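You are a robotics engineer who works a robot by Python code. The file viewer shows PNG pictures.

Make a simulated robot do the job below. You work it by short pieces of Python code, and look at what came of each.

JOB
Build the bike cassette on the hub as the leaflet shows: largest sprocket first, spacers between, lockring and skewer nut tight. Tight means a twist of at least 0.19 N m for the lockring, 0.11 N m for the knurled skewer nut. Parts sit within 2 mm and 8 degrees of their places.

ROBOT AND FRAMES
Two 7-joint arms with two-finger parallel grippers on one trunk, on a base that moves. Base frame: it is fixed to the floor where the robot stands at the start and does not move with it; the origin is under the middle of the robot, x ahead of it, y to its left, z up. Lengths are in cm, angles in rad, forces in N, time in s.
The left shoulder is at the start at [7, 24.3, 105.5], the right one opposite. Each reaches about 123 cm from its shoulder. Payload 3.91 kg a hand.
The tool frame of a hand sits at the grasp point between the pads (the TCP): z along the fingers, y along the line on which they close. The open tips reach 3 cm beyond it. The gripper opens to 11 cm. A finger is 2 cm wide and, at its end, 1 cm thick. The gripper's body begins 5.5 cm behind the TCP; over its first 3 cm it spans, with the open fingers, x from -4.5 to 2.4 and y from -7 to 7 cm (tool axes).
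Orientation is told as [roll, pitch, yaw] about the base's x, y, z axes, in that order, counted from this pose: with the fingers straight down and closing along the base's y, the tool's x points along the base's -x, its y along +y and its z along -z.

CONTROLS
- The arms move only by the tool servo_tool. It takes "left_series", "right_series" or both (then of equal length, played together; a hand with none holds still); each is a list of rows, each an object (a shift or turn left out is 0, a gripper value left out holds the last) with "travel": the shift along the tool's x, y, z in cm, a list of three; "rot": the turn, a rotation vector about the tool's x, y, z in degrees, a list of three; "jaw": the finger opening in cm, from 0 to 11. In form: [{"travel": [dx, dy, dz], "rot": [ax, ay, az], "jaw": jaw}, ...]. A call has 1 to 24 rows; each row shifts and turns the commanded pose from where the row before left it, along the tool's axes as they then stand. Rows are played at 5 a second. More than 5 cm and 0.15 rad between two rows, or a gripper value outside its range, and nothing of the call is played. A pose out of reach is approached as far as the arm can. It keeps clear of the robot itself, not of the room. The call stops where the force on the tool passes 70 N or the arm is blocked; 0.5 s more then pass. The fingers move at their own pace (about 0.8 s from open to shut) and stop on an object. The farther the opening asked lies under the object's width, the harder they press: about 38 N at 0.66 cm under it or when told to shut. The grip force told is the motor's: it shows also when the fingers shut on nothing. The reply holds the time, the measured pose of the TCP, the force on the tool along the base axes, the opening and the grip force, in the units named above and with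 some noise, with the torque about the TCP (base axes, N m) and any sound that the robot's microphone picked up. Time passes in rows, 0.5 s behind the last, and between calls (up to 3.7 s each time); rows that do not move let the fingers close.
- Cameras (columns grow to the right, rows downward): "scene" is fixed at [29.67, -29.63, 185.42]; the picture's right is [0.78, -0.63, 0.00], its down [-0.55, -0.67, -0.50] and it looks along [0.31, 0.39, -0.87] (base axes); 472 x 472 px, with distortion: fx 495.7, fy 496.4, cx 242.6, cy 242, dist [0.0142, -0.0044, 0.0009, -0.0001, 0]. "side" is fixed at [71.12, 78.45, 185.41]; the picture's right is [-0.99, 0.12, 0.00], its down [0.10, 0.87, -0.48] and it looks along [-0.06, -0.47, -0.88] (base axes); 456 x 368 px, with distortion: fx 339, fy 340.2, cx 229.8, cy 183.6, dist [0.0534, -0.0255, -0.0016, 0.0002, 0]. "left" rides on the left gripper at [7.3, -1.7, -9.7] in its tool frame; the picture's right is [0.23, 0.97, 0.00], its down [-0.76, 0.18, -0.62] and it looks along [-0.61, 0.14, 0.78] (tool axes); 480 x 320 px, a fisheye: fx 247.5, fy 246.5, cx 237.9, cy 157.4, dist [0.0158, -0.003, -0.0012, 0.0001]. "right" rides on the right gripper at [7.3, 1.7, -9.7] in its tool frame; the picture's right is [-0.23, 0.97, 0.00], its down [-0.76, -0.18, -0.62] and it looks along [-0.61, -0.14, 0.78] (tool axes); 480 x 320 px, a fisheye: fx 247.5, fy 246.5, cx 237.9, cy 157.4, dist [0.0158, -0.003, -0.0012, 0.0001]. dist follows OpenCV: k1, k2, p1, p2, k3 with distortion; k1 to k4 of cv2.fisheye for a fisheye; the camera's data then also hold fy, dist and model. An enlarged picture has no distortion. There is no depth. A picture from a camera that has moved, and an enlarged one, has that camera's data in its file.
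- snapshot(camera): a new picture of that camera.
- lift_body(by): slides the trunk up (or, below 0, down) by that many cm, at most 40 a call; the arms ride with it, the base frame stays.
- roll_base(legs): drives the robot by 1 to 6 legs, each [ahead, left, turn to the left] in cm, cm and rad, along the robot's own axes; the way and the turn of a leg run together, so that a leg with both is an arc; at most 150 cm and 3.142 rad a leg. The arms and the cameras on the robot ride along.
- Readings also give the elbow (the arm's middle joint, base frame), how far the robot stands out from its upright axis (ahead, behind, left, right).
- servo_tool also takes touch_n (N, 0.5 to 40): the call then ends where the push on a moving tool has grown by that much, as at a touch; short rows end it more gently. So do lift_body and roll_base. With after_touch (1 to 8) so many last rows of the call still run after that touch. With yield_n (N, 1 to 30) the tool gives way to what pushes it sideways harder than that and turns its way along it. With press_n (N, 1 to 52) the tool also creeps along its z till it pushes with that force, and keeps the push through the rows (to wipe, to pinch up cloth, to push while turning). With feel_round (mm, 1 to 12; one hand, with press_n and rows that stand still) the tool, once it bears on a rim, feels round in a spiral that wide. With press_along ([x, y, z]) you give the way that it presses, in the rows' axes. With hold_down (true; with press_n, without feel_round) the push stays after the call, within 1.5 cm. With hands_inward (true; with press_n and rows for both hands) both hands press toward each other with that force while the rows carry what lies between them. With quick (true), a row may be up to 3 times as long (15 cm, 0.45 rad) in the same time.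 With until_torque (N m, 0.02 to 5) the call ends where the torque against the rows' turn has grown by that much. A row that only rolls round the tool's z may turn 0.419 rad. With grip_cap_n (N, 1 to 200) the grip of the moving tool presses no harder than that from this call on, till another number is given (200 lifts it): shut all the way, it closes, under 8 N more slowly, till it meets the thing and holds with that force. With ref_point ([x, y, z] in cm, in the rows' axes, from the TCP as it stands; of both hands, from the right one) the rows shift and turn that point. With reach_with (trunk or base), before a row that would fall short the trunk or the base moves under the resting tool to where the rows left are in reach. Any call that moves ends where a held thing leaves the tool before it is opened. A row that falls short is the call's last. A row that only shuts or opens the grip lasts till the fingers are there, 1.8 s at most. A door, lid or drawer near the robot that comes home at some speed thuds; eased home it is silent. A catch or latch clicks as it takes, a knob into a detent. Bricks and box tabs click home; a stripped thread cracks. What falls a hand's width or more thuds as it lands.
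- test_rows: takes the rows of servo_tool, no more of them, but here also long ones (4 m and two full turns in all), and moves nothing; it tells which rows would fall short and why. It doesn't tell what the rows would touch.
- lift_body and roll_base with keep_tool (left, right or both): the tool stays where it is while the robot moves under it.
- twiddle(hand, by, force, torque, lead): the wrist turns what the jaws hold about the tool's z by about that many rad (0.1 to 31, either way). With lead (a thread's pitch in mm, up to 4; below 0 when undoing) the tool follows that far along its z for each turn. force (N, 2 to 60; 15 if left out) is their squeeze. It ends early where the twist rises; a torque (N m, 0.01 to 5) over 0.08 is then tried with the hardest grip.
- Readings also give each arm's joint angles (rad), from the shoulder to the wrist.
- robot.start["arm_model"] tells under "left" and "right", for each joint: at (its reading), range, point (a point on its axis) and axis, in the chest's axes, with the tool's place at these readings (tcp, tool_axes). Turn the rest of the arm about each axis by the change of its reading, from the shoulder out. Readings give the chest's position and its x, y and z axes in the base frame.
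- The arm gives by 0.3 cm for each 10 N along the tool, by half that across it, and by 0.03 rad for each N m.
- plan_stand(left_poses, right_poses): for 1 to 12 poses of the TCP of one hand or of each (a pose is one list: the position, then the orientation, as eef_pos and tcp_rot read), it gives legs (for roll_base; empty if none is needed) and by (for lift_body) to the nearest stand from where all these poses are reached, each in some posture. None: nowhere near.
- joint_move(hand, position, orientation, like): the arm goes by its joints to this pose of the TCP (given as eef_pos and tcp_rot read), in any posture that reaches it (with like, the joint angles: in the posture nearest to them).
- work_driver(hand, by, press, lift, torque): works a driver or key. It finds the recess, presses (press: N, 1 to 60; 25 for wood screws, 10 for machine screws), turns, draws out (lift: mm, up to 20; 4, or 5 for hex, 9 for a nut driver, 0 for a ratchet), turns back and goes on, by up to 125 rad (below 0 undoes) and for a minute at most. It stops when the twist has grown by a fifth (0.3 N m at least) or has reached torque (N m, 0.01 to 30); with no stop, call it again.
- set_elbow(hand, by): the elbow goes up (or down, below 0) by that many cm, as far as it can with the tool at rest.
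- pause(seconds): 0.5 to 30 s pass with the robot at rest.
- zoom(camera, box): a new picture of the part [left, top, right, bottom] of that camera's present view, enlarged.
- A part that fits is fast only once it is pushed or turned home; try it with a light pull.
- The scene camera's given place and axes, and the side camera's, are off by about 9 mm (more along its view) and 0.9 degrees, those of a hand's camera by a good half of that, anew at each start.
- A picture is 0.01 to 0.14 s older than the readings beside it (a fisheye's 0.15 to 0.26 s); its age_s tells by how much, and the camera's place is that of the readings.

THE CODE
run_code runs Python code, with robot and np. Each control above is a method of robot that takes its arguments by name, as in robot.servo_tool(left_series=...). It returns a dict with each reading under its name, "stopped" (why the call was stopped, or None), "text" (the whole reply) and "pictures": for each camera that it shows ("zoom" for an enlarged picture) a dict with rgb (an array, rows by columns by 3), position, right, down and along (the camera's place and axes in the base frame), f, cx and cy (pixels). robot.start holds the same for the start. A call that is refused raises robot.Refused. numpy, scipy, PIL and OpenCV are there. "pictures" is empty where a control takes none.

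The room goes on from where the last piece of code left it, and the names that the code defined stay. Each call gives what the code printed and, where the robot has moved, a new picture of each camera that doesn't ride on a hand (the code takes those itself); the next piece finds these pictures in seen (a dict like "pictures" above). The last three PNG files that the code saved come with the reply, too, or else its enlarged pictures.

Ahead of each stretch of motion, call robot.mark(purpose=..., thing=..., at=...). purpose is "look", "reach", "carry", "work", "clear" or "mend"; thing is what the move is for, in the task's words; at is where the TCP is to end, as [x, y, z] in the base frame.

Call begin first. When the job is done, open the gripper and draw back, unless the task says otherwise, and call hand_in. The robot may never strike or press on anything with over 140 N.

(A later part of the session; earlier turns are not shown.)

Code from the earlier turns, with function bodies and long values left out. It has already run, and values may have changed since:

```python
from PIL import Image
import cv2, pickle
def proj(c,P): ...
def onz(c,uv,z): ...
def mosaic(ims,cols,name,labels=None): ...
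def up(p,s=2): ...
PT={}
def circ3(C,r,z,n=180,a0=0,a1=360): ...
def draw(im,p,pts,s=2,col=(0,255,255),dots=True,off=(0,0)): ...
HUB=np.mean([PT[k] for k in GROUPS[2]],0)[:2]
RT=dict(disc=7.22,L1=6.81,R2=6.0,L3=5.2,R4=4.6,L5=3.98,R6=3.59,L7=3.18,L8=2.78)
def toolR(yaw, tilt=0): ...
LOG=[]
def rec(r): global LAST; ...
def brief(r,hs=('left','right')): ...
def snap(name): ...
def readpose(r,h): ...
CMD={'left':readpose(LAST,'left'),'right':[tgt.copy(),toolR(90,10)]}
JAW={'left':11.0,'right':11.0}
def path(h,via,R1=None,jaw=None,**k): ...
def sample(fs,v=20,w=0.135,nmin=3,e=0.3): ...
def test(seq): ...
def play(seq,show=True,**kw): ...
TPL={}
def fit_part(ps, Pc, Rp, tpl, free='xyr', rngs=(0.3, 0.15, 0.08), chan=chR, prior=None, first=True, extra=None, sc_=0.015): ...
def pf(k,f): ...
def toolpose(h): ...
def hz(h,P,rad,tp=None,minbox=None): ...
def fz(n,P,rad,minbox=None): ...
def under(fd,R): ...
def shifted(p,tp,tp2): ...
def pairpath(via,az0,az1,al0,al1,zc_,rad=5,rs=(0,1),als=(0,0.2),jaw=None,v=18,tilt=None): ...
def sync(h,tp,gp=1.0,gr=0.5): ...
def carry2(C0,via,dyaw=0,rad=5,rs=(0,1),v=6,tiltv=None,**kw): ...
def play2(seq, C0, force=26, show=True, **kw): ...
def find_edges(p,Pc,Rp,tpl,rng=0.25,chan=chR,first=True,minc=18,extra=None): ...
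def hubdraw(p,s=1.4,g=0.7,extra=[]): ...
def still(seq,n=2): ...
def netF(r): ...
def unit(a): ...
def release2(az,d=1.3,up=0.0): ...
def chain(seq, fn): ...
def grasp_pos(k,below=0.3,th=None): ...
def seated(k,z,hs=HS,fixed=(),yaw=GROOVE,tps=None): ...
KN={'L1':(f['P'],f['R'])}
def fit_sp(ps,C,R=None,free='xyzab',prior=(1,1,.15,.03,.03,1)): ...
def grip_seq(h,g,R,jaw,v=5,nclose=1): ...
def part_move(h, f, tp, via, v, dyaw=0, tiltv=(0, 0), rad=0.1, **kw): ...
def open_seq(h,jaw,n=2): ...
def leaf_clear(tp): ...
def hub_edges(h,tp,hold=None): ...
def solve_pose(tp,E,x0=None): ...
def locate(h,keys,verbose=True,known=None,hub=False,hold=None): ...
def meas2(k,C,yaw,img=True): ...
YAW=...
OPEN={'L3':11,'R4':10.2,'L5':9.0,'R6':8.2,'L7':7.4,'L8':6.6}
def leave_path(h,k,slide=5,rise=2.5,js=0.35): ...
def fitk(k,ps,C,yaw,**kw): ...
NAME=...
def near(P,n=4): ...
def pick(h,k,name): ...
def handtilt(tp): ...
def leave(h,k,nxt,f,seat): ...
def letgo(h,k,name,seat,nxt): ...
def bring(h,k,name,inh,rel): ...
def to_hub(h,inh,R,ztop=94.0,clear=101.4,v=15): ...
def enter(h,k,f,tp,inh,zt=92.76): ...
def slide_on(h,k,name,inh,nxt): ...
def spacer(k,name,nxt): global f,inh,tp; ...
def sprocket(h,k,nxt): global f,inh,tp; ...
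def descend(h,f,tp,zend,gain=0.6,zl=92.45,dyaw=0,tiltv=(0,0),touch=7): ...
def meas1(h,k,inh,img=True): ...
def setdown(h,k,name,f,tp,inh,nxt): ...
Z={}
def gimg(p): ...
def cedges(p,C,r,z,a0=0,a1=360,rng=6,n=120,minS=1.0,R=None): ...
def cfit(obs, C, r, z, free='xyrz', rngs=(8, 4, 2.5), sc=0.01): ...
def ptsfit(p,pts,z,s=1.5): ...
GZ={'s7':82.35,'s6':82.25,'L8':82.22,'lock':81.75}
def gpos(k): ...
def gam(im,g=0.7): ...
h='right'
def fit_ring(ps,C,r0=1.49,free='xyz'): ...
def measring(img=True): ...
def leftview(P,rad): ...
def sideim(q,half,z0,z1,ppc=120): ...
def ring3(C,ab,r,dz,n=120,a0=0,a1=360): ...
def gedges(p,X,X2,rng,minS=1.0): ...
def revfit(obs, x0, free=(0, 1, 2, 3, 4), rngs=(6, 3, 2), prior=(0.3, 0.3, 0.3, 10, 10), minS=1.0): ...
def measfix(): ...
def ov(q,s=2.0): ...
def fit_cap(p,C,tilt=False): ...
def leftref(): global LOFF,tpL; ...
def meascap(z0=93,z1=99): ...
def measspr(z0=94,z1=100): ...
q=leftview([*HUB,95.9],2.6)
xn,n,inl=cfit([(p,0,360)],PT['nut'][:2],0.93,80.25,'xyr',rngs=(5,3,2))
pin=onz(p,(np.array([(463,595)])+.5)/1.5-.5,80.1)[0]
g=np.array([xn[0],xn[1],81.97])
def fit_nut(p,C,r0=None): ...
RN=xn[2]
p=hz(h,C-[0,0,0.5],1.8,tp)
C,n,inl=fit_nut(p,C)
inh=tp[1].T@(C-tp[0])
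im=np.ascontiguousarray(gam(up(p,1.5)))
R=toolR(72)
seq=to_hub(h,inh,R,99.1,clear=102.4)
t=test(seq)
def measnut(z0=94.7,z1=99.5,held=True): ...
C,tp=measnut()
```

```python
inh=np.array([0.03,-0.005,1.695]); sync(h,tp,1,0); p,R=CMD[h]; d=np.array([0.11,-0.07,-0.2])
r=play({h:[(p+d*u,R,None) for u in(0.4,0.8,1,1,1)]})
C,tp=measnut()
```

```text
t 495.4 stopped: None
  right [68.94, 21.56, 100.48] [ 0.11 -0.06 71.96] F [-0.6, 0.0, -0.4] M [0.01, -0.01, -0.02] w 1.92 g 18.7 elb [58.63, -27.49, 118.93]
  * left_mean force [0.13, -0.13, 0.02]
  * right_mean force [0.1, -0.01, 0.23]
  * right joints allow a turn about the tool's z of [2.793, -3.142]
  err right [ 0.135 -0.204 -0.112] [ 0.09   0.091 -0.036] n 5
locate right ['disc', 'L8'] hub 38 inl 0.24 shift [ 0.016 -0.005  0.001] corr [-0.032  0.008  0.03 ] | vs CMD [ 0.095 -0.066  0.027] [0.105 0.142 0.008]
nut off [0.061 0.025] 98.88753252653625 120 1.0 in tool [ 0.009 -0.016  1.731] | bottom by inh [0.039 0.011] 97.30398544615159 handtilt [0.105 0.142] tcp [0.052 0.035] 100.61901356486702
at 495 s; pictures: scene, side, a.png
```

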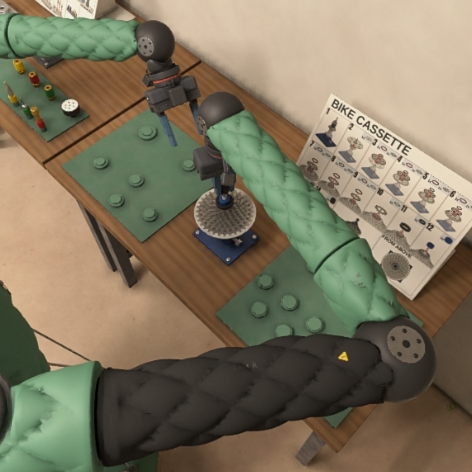

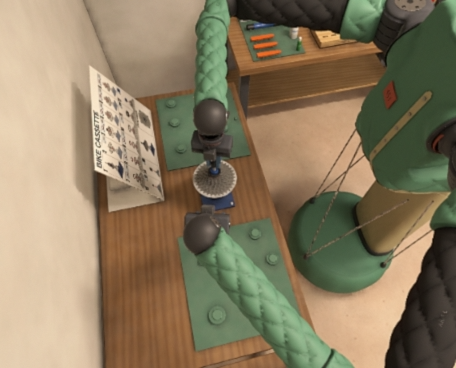

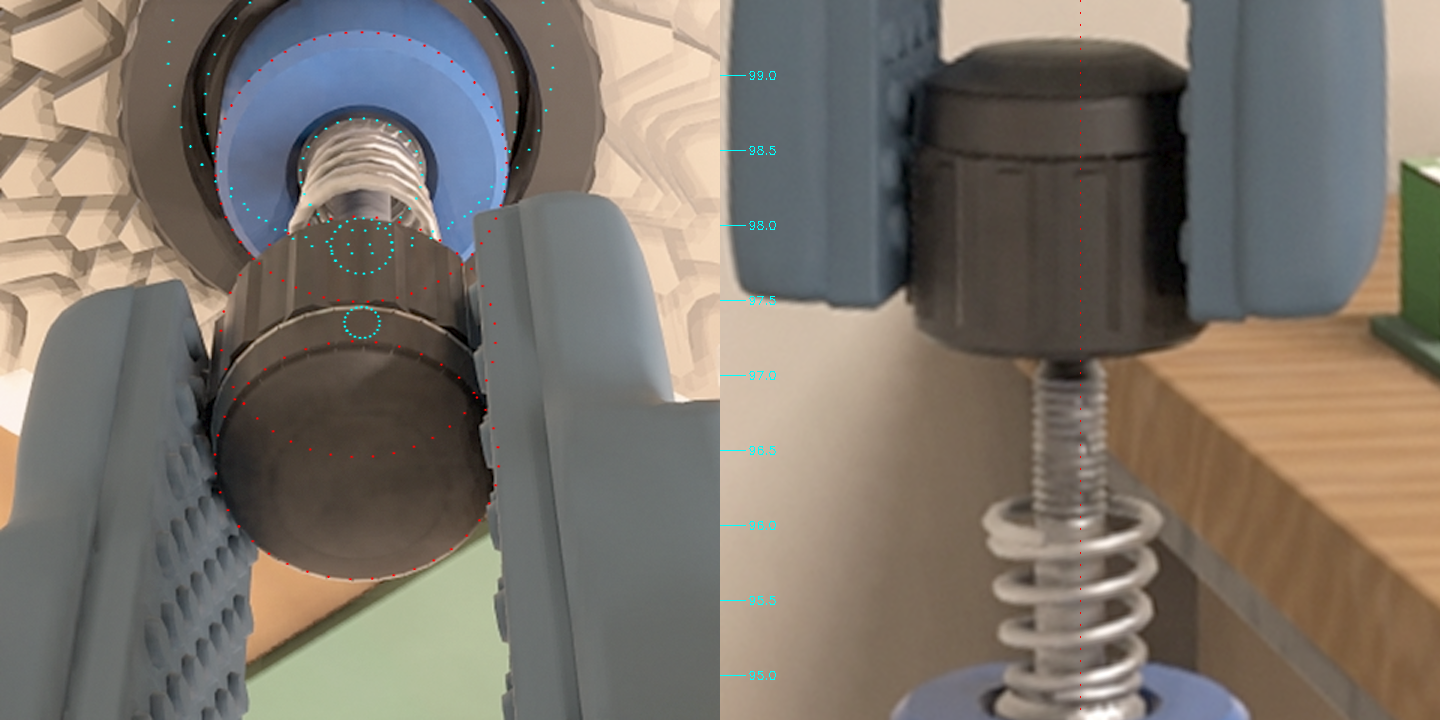

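```python
p,R=CMD[h]; d=np.array([-0.015,0.0,0])
dz=np.arange(0.1,1.25,0.11)
r=play({h:[(p+d-[0,0,z],R,None) for z in dz]},touch_n=4)
C,tp=measnut()
```

```text
t 497.6 stopped: stopped in row 8 (right hand): the force on the tool changed by as much as was asked; the commanded pose now lies on the row's line, as far along as the tool got
  right [68.9, 21.7, 99.73] [ 0.17  0.06 71.96] F [-2.5, -0.8, 1.8] M [0.02, 0.05, -0.02] w 1.92 g 18.4 elb [58.67, -27.77, 118.14]
  * right joints allow a turn about the tool's z of [2.793, -3.142]
  * stopped in row 8 (right hand) the force on the tool changed by as much as was asked; the commanded pose now lies on the row's line, as far along as the tool got
  err right [0. 0. 0.] [0. 0. 0.] n 11
locate right ['disc', 'L8'] hub 11 inl 0.18 shift [ 0.003 -0.004 -0.002] corr [-0.143 -0.017  0.048] | vs CMD [-0.058 -0.025  0.047] [0.085 0.034 0.07 ]
nut off [-0.024 -0.029] 98.06359461957219 118 1.0 in tool [ 0.045 -0.002  1.713] | bottom by inh [-0.022 -0.013] 96.4616010585624 handtilt [0.083 0.216] tcp [-0.005  0.012] 99.7766008918909
at 498 s; pictures: scene, side, a.png
```

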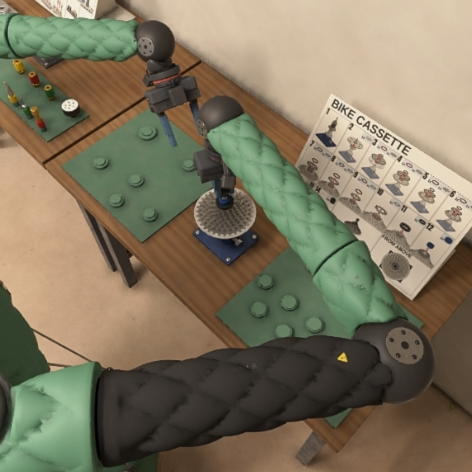

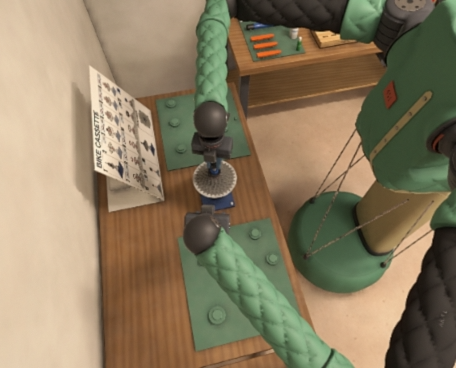

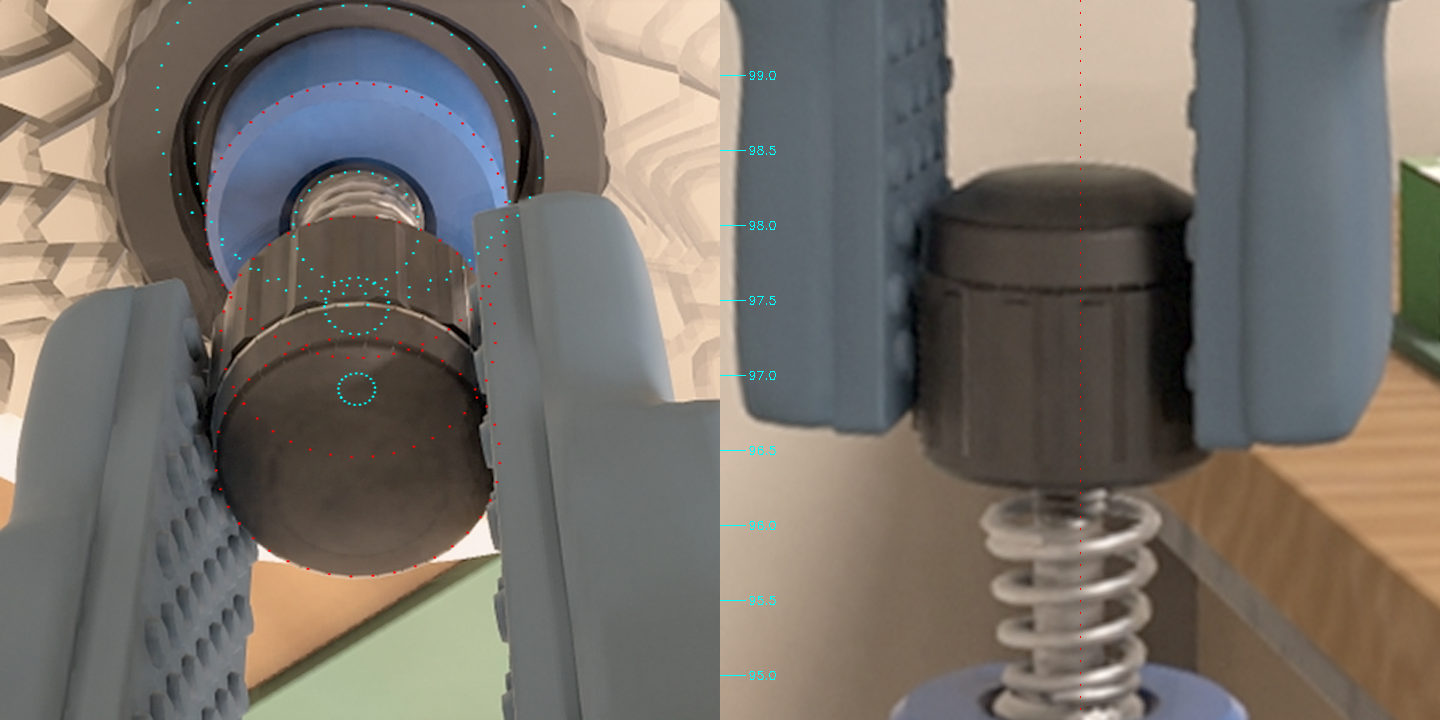

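```python
robot.mark(purpose='work',thing='skewer nut',at=[*HUB,99.45])
r=rec(robot.twiddle(hand='right',by=14.1,force=15,lead=0.8,torque=0.17)); brief(r,('right',)); CMD[h]=readpose(r,h); JAW[h]=r['right_width']; print(r['right_joint angles'])
def measnut2(zn):
    tp=toolpose(h); tp=locate(h,['disc','L8'],hub=True,hold=(np.array([*HUB,zn-0.8]),1.5))
    p=hz(h,[*HUB,zn-1.0],1.8,tp); C2,n,inl=fit_nut(p,np.array([*HUB,zn]))
    print('nut off',C2[:2]-HUB,C2[2],n,inl,'in tool',tp[1].T@(C2-tp[0]),'handtilt',handtilt(tp),'tcp',tp[0][:2]-HUB,tp[0][2])
    q=leftview([*HUB,97.1],2.6); ps=fz('scene',[*HUB,96.5],3); u,v=(proj(ps,[[*HUB,96.5]])[0]*3).astype(int)
    mosaic([cv2.resize(i,(560,560)) for i in(hubdraw(p,1.5,extra=[circ3(C2,RN,C2[2],40),circ3(HUB,1.2,94.63,60)]),sideim(q,2.4,94.7,99.5,150),gam(up(ps,3))[v-280:v+280,u-280:u+280])],3,'a.png')
    return C2,tp
C,tp=measnut2(97.88)
```

```text
t 542.6 stopped: None
  right [68.89, 21.65, 99.56] [  0.     0.52 -17.07] F [0.6, 0.3, 0.0] M [0.01, -0.02, -0.01] w 3.09 g 0.0 elb [55.36, -23.26, 100.6]
  * left_mean force [0.09, 0.09, 0.07]
  * right_mean force [-0.53, -0.29, -0.45]
  * fingers rolled 14.102
  * strokes 6
[1.061, 0.466, -1.068, 2.023, 1.248, -1.974, 1.672]
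locate right ['disc'] hub 15 inl 0.40 shift [-0.006  0.015 -0.024] corr [-0.033  0.056  0.054] | vs CMD [-0.035  0.031  0.111] [-0.055 -0.015  0.02 ]
nut off [-0.051  0.041] 97.8962233528371 120 1.0 in tool [0.048 0.006 1.775] handtilt [0.097 0.478] tcp [0.007 0.018] 99.67118242990428
at 543 s; pictures: scene, side, a.png
```

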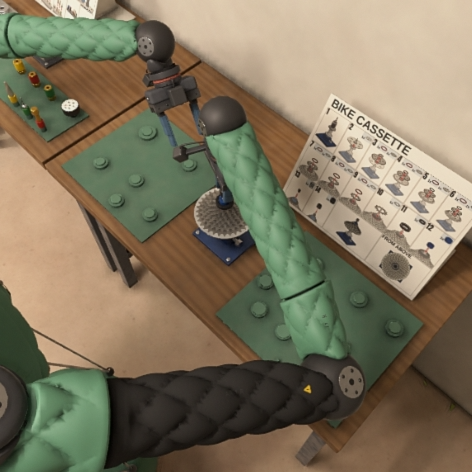

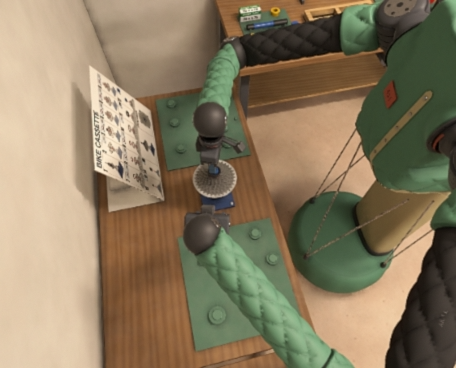

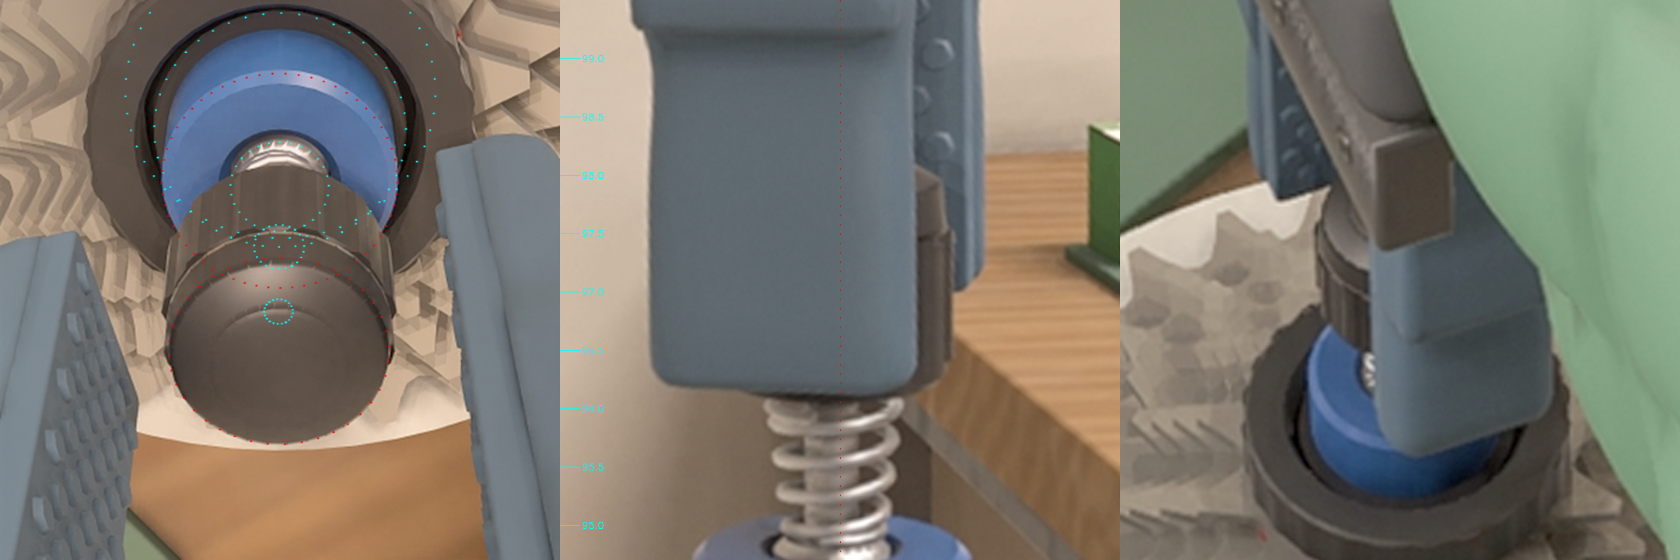

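```python
robot.mark(purpose='work',thing='skewer nut',at=[*HUB,99.45])
r=rec(robot.set_elbow(hand='right',by=23)); brief(r,('right',)); CMD[h]=readpose(r,h)
C,tp=measnut2(97.89)
sync(h,tp,1,0.5); end=np.array([*(tp[0][:2]+0.6*(HUB-tp[0][:2])),99.62])
r=play(still(sample({h:path(h,[end],toolR(72))},v=5,w=0.14),1))
C,tp=measnut2(97.89)
if np.linalg.norm(tp[0][:2]-HUB)<0.17 and 99.35<tp[0][2]<99.8:
    r=rec(robot.twiddle(hand='right',by=20,force=15,lead=0.8,torque=0.17)); brief(r,('right',)); CMD[h]=readpose(r,h); JAW[h]=r['right_width']; print(r['right_joint angles'])
    C,tp=measnut2(97.89-0.08*r['fingers rolled']/6.283)
```

```text
t 544.8 stopped: None
  right [68.91, 21.59, 99.64] [  0.     0.52 -17.07] F [-0.6, -0.4, 0.0] M [0.01, -0.03, -0.01] w 3.09 g 0.1 elb [58.76, -27.69, 123.46]
locate right ['disc', 'L8'] hub 14 inl 0.36 shift [ 0.006  0.016 -0.005] corr [-0.035  0.126  0.102] | vs CMD [-0.045  0.099  0.04 ] [-0.006 -0.027  0.026]
nut off [-0.04   0.014] 97.91690492255488 120 1.0 in tool [ 0.036 -0.028  1.764] handtilt [0.146 0.466] tcp [0.017 0.026] 99.68040591546104
t 549.1 stopped: None
  right [68.88, 21.62, 99.66] [-0.23  0.   72.08] F [0.1, 0.6, 0.4] M [0.01, -0.01, -0.01] w 3.09 g 0.1 elb [59.01, -27.89, 123.86]
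  * right joints allow a turn about the tool's z of [2.793, -3.142]
  err right [ 0.025 -0.054  0.04 ] [-0.071 -0.218  0.078] n 20
locate right ['disc', 'L8'] hub 14 inl 0.21 shift [-0.002  0.002 -0.003] corr [-0.065  0.092  0.057] | vs CMD [-0.022  0.002  0.099] [-0.064 -0.175  0.114]
nut off [-0.04  -0.014] 97.90985145857677 120 1.0 in tool [0.032 0.022 1.81 ] handtilt [-0.064 -0.175] tcp [-0.015  0.012] 99.71947142666419
t 603.4 stopped: the twist at the wrist rose to the torque asked for
  right [68.96, 21.74, 99.66] [-0.06  0.29 51.45] F [-1.0, -0.5, -0.7] M [0.01, -0.01, -0.01] w 3.06 g 0.0 elb [56.91, -25.95, 108.1]
  * left_mean force [-0.11, 0.04, 0.06]
  * right_mean force [0.18, -0.61, -0.48]
  * fingers rolled 12.846
  * strokes 7
[1.225, 0.525, -1.262, 2.021, 1.346, -1.815, 0.527]
locate right ['disc', 'L8'] hub 22 inl 0.41 shift [ 0.004 -0.011 -0.015] corr [-0.135  0.005  0.119] | vs CMD [-0.151 -0.005  0.087] [ 0.02  -0.019 -0.065]
nut off [-0.062 -0.044] 97.80237607755487 120 1.0 in tool [ 0.096 -0.052  1.945] handtilt [-0.24   0.115] tcp [-0.039  0.072] 99.74727774177208
at 603 s; pictures: scene, side, a.png
```

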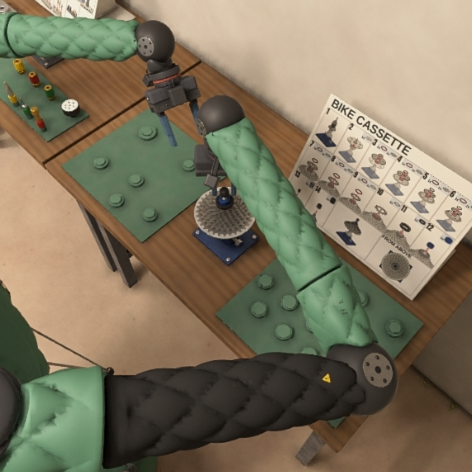

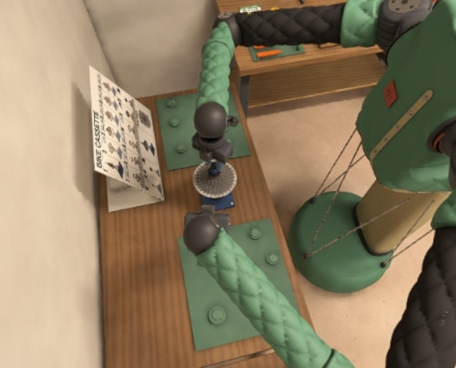

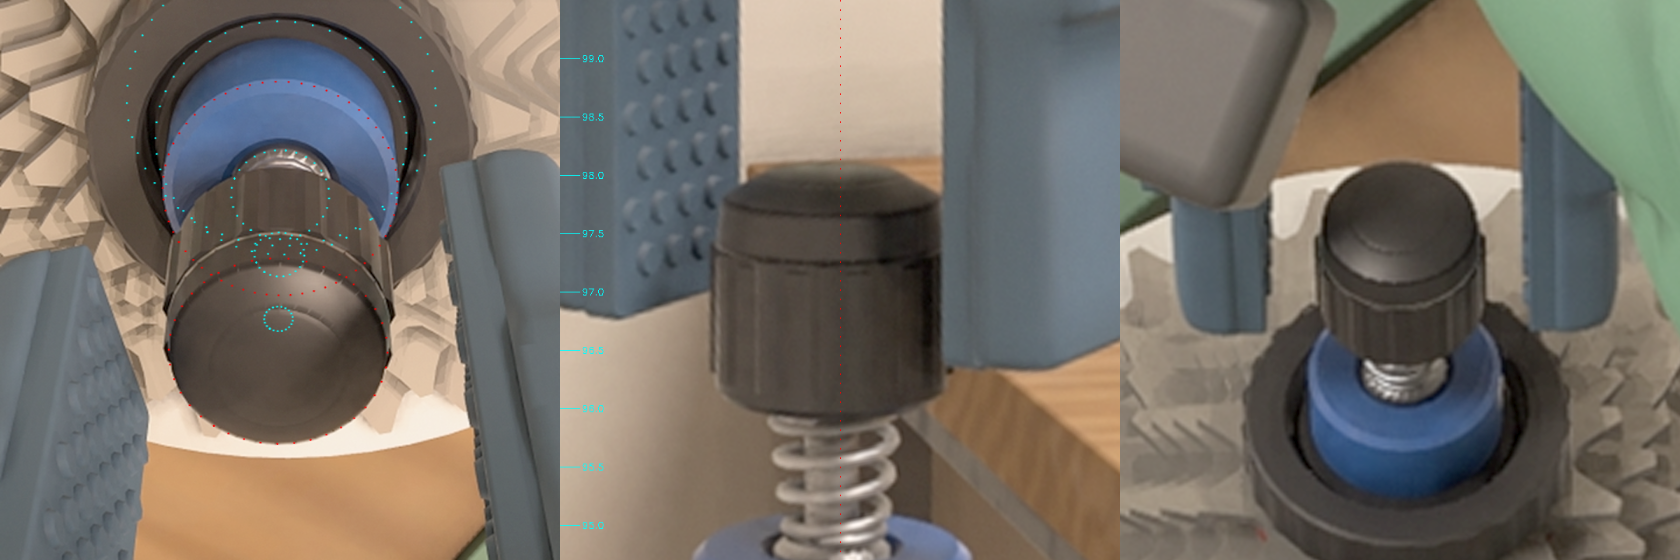

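```python
p0=CMD[h][0]; end=np.array([62.0,-4.0,106.0])
seq=still(sample({h:path(h,[p0+[0,0,4.5],end],toolR(60),7.0,rad=[2],rs=(0.25,1.0),js=0.0)},v=15),1); t=test(seq); assert t.startswith('every'),t
robot.mark(purpose='clear',thing='skewer nut',at=list(end))
r=play(seq)
tpL=toolpose('left'); q=leftview([*HUB,93.5],7.5); q2=leftview([*HUB,95.3],3.4)
mosaic([up(fz(n,[*HUB,92],8),1.4) for n in('scene','side')]+[sideim(q,7.5,85.5,99.5,46),sideim(q2,3.3,92,98.6,100)],2,'a.png')
st=robot.start['pictures']; mosaic([up(st['scene'],1.4),up(snap('scene'),1.4),up(st['side'],1.4),up(snap('side'),1.4)],2,'b.png')
```

```text
t 607.5 stopped: None
  right [61.89, -4.12, 105.86] [-0.17  0.   59.87] F [-1.4, -0.7, -0.4] M [-0.03, 0.01, -0.02] w 6.94 g 0.1 elb [38.57, -48.73, 117.74]
  * right joints allow a turn about the tool's z of [2.793, -3.142]
  err right [-0.11 -0.12 -0.14] [-0.086 -0.149 -0.126] n 15
at 607 s; pictures: scene, side, a.png, b.png
```

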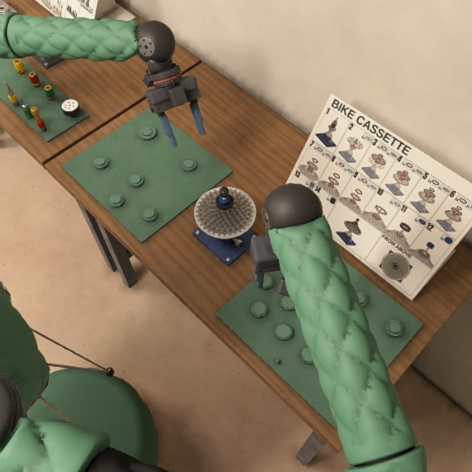

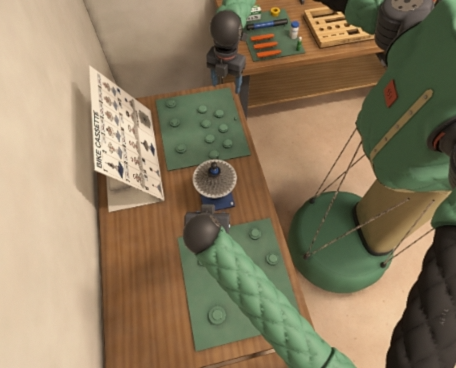

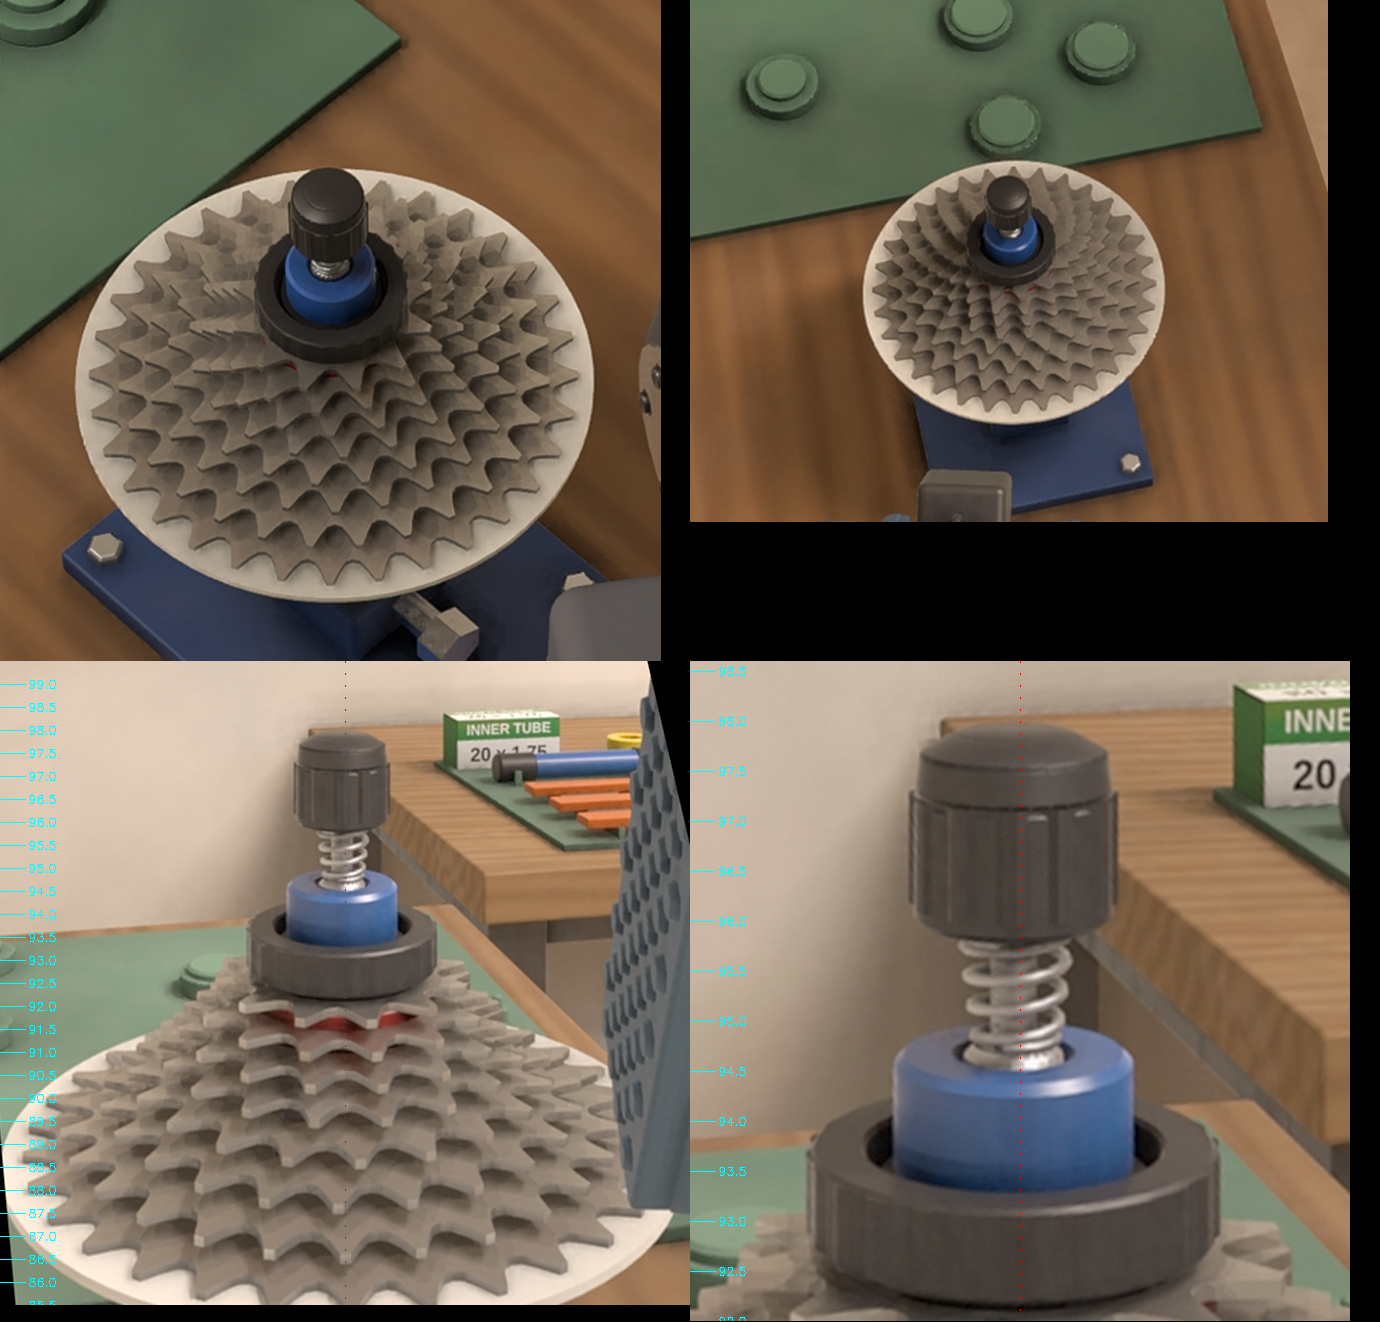

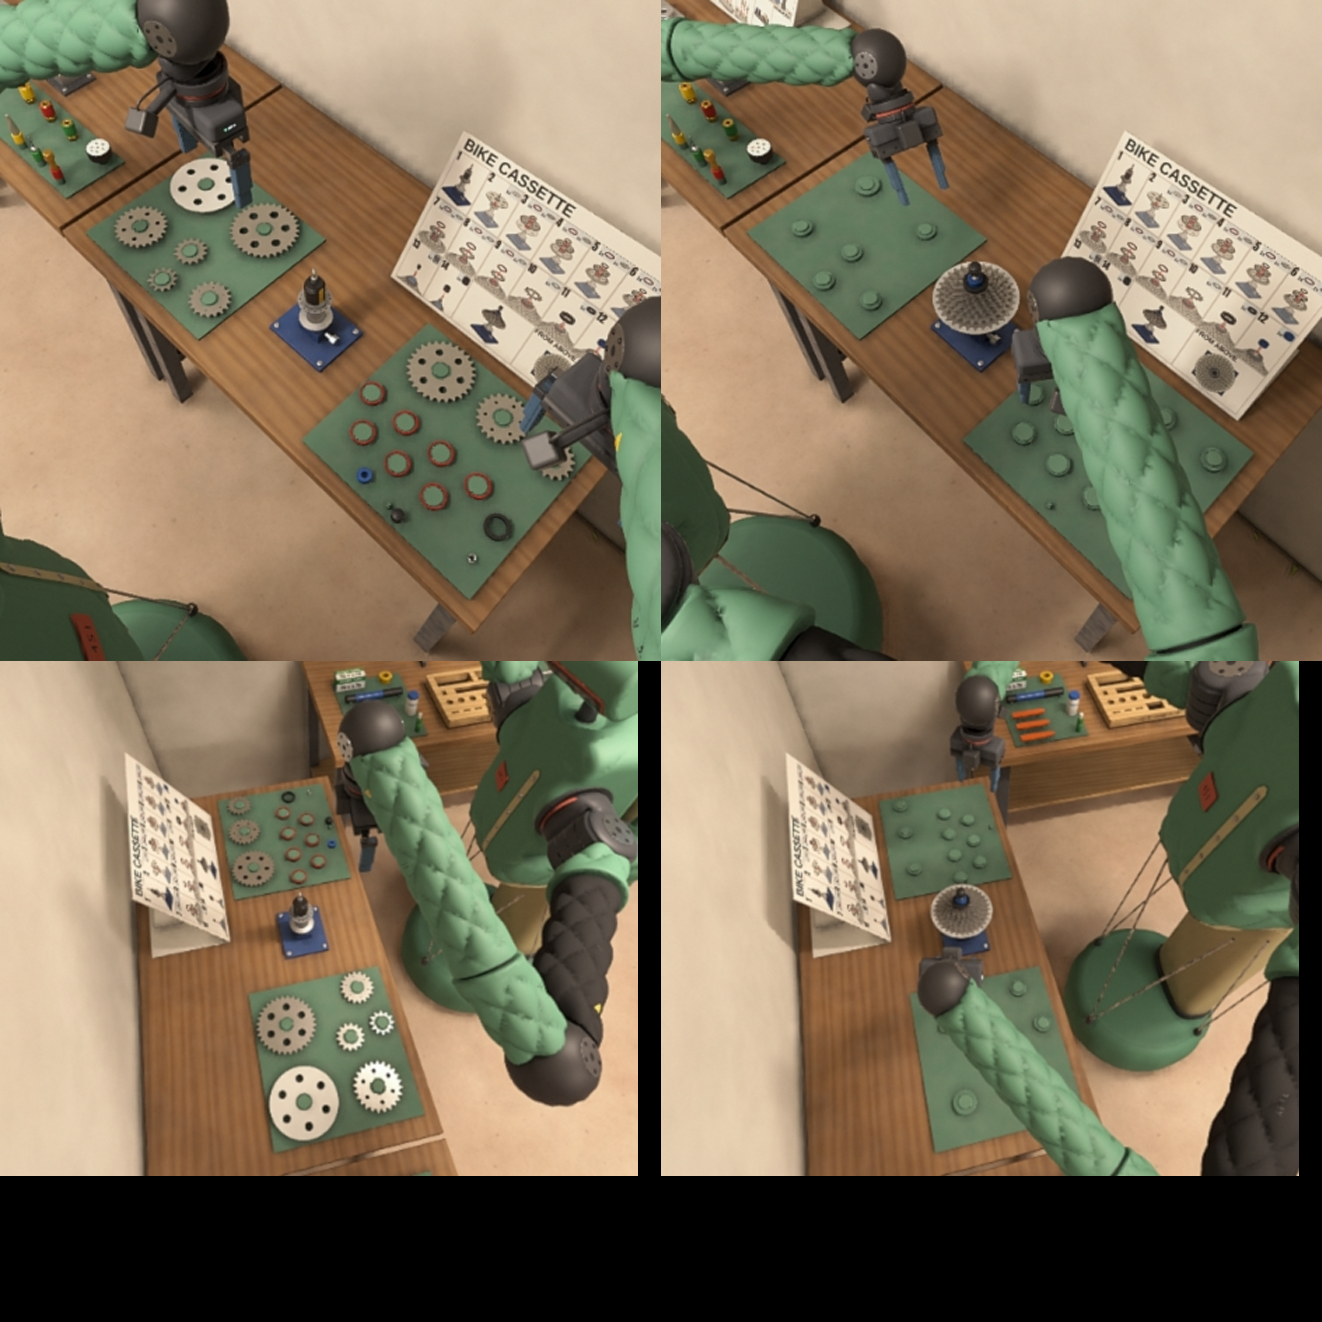

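```python
for L in LOG:
    if 'heard' in L: print(L['time'],L['heard'])
for k in['disc','L1','R2','L3','R4','L5','R6','L7','L8']:
    try:
        Pk,Rk=KN[k]; tpl=TPL[k]
        if k=='disc': tpl=(tpl[0][:150],tpl[1][:150])
        f3=fit_part([fz(n,Pk,RT[k]+.5) for n in('scene','side')],Pk,Rk,tpl,'xyzab',chan=None,rngs=(0.15,0.1)); print(k,np.round(f3['P']-[*HUB,0],2),'tilt',np.round(f3['tilt'],1),'inl %.2f'%f3['inl'])
    except Exception as e: print(k,e)
z1=robot.zoom(camera='scene',box=[310,195,389,274])['pictures']['zoom']; Image.fromarray(up(z1,1.8)).save('a.png')
```

```text
29.9 thud
458.6 snap
disc [ 0.    0.01 89.32] tilt [-0.5 -0.3] inl 0.91
L1 [-0.02  0.01 89.54] tilt [-0.1  0. ] inl 0.77
R2 [ 0.02  0.   89.98] tilt [-0.1 -0. ] inl 0.91
L3 [ 0.   -0.08 90.57] tilt [-1.5 -1.6] inl 0.81
R4 [ 0.03 -0.03 90.91] tilt [-0.5 -0. ] inl 0.92
L5 [-0.   -0.03 91.37] tilt [-0.4 -0.1] inl 0.83
R6 [-0.01 -0.01 91.81] tilt [0.1 0.4] inl 0.86
L7 [ 0.01  0.03 92.25] tilt [0.6 0.4] inl 0.74
L8 [-0.   -0.   92.75] tilt [ 0.2 -0.2] inl 0.71
at 607 s; pictures: a.png
```

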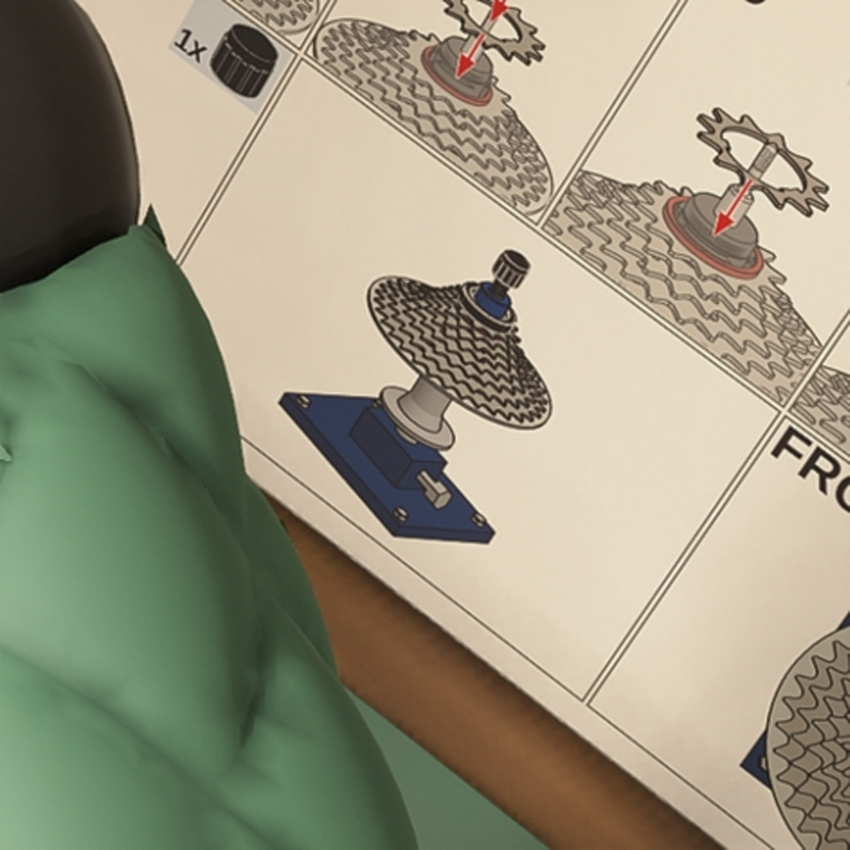

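Request:
hand_in()

```text
Handed in.
```

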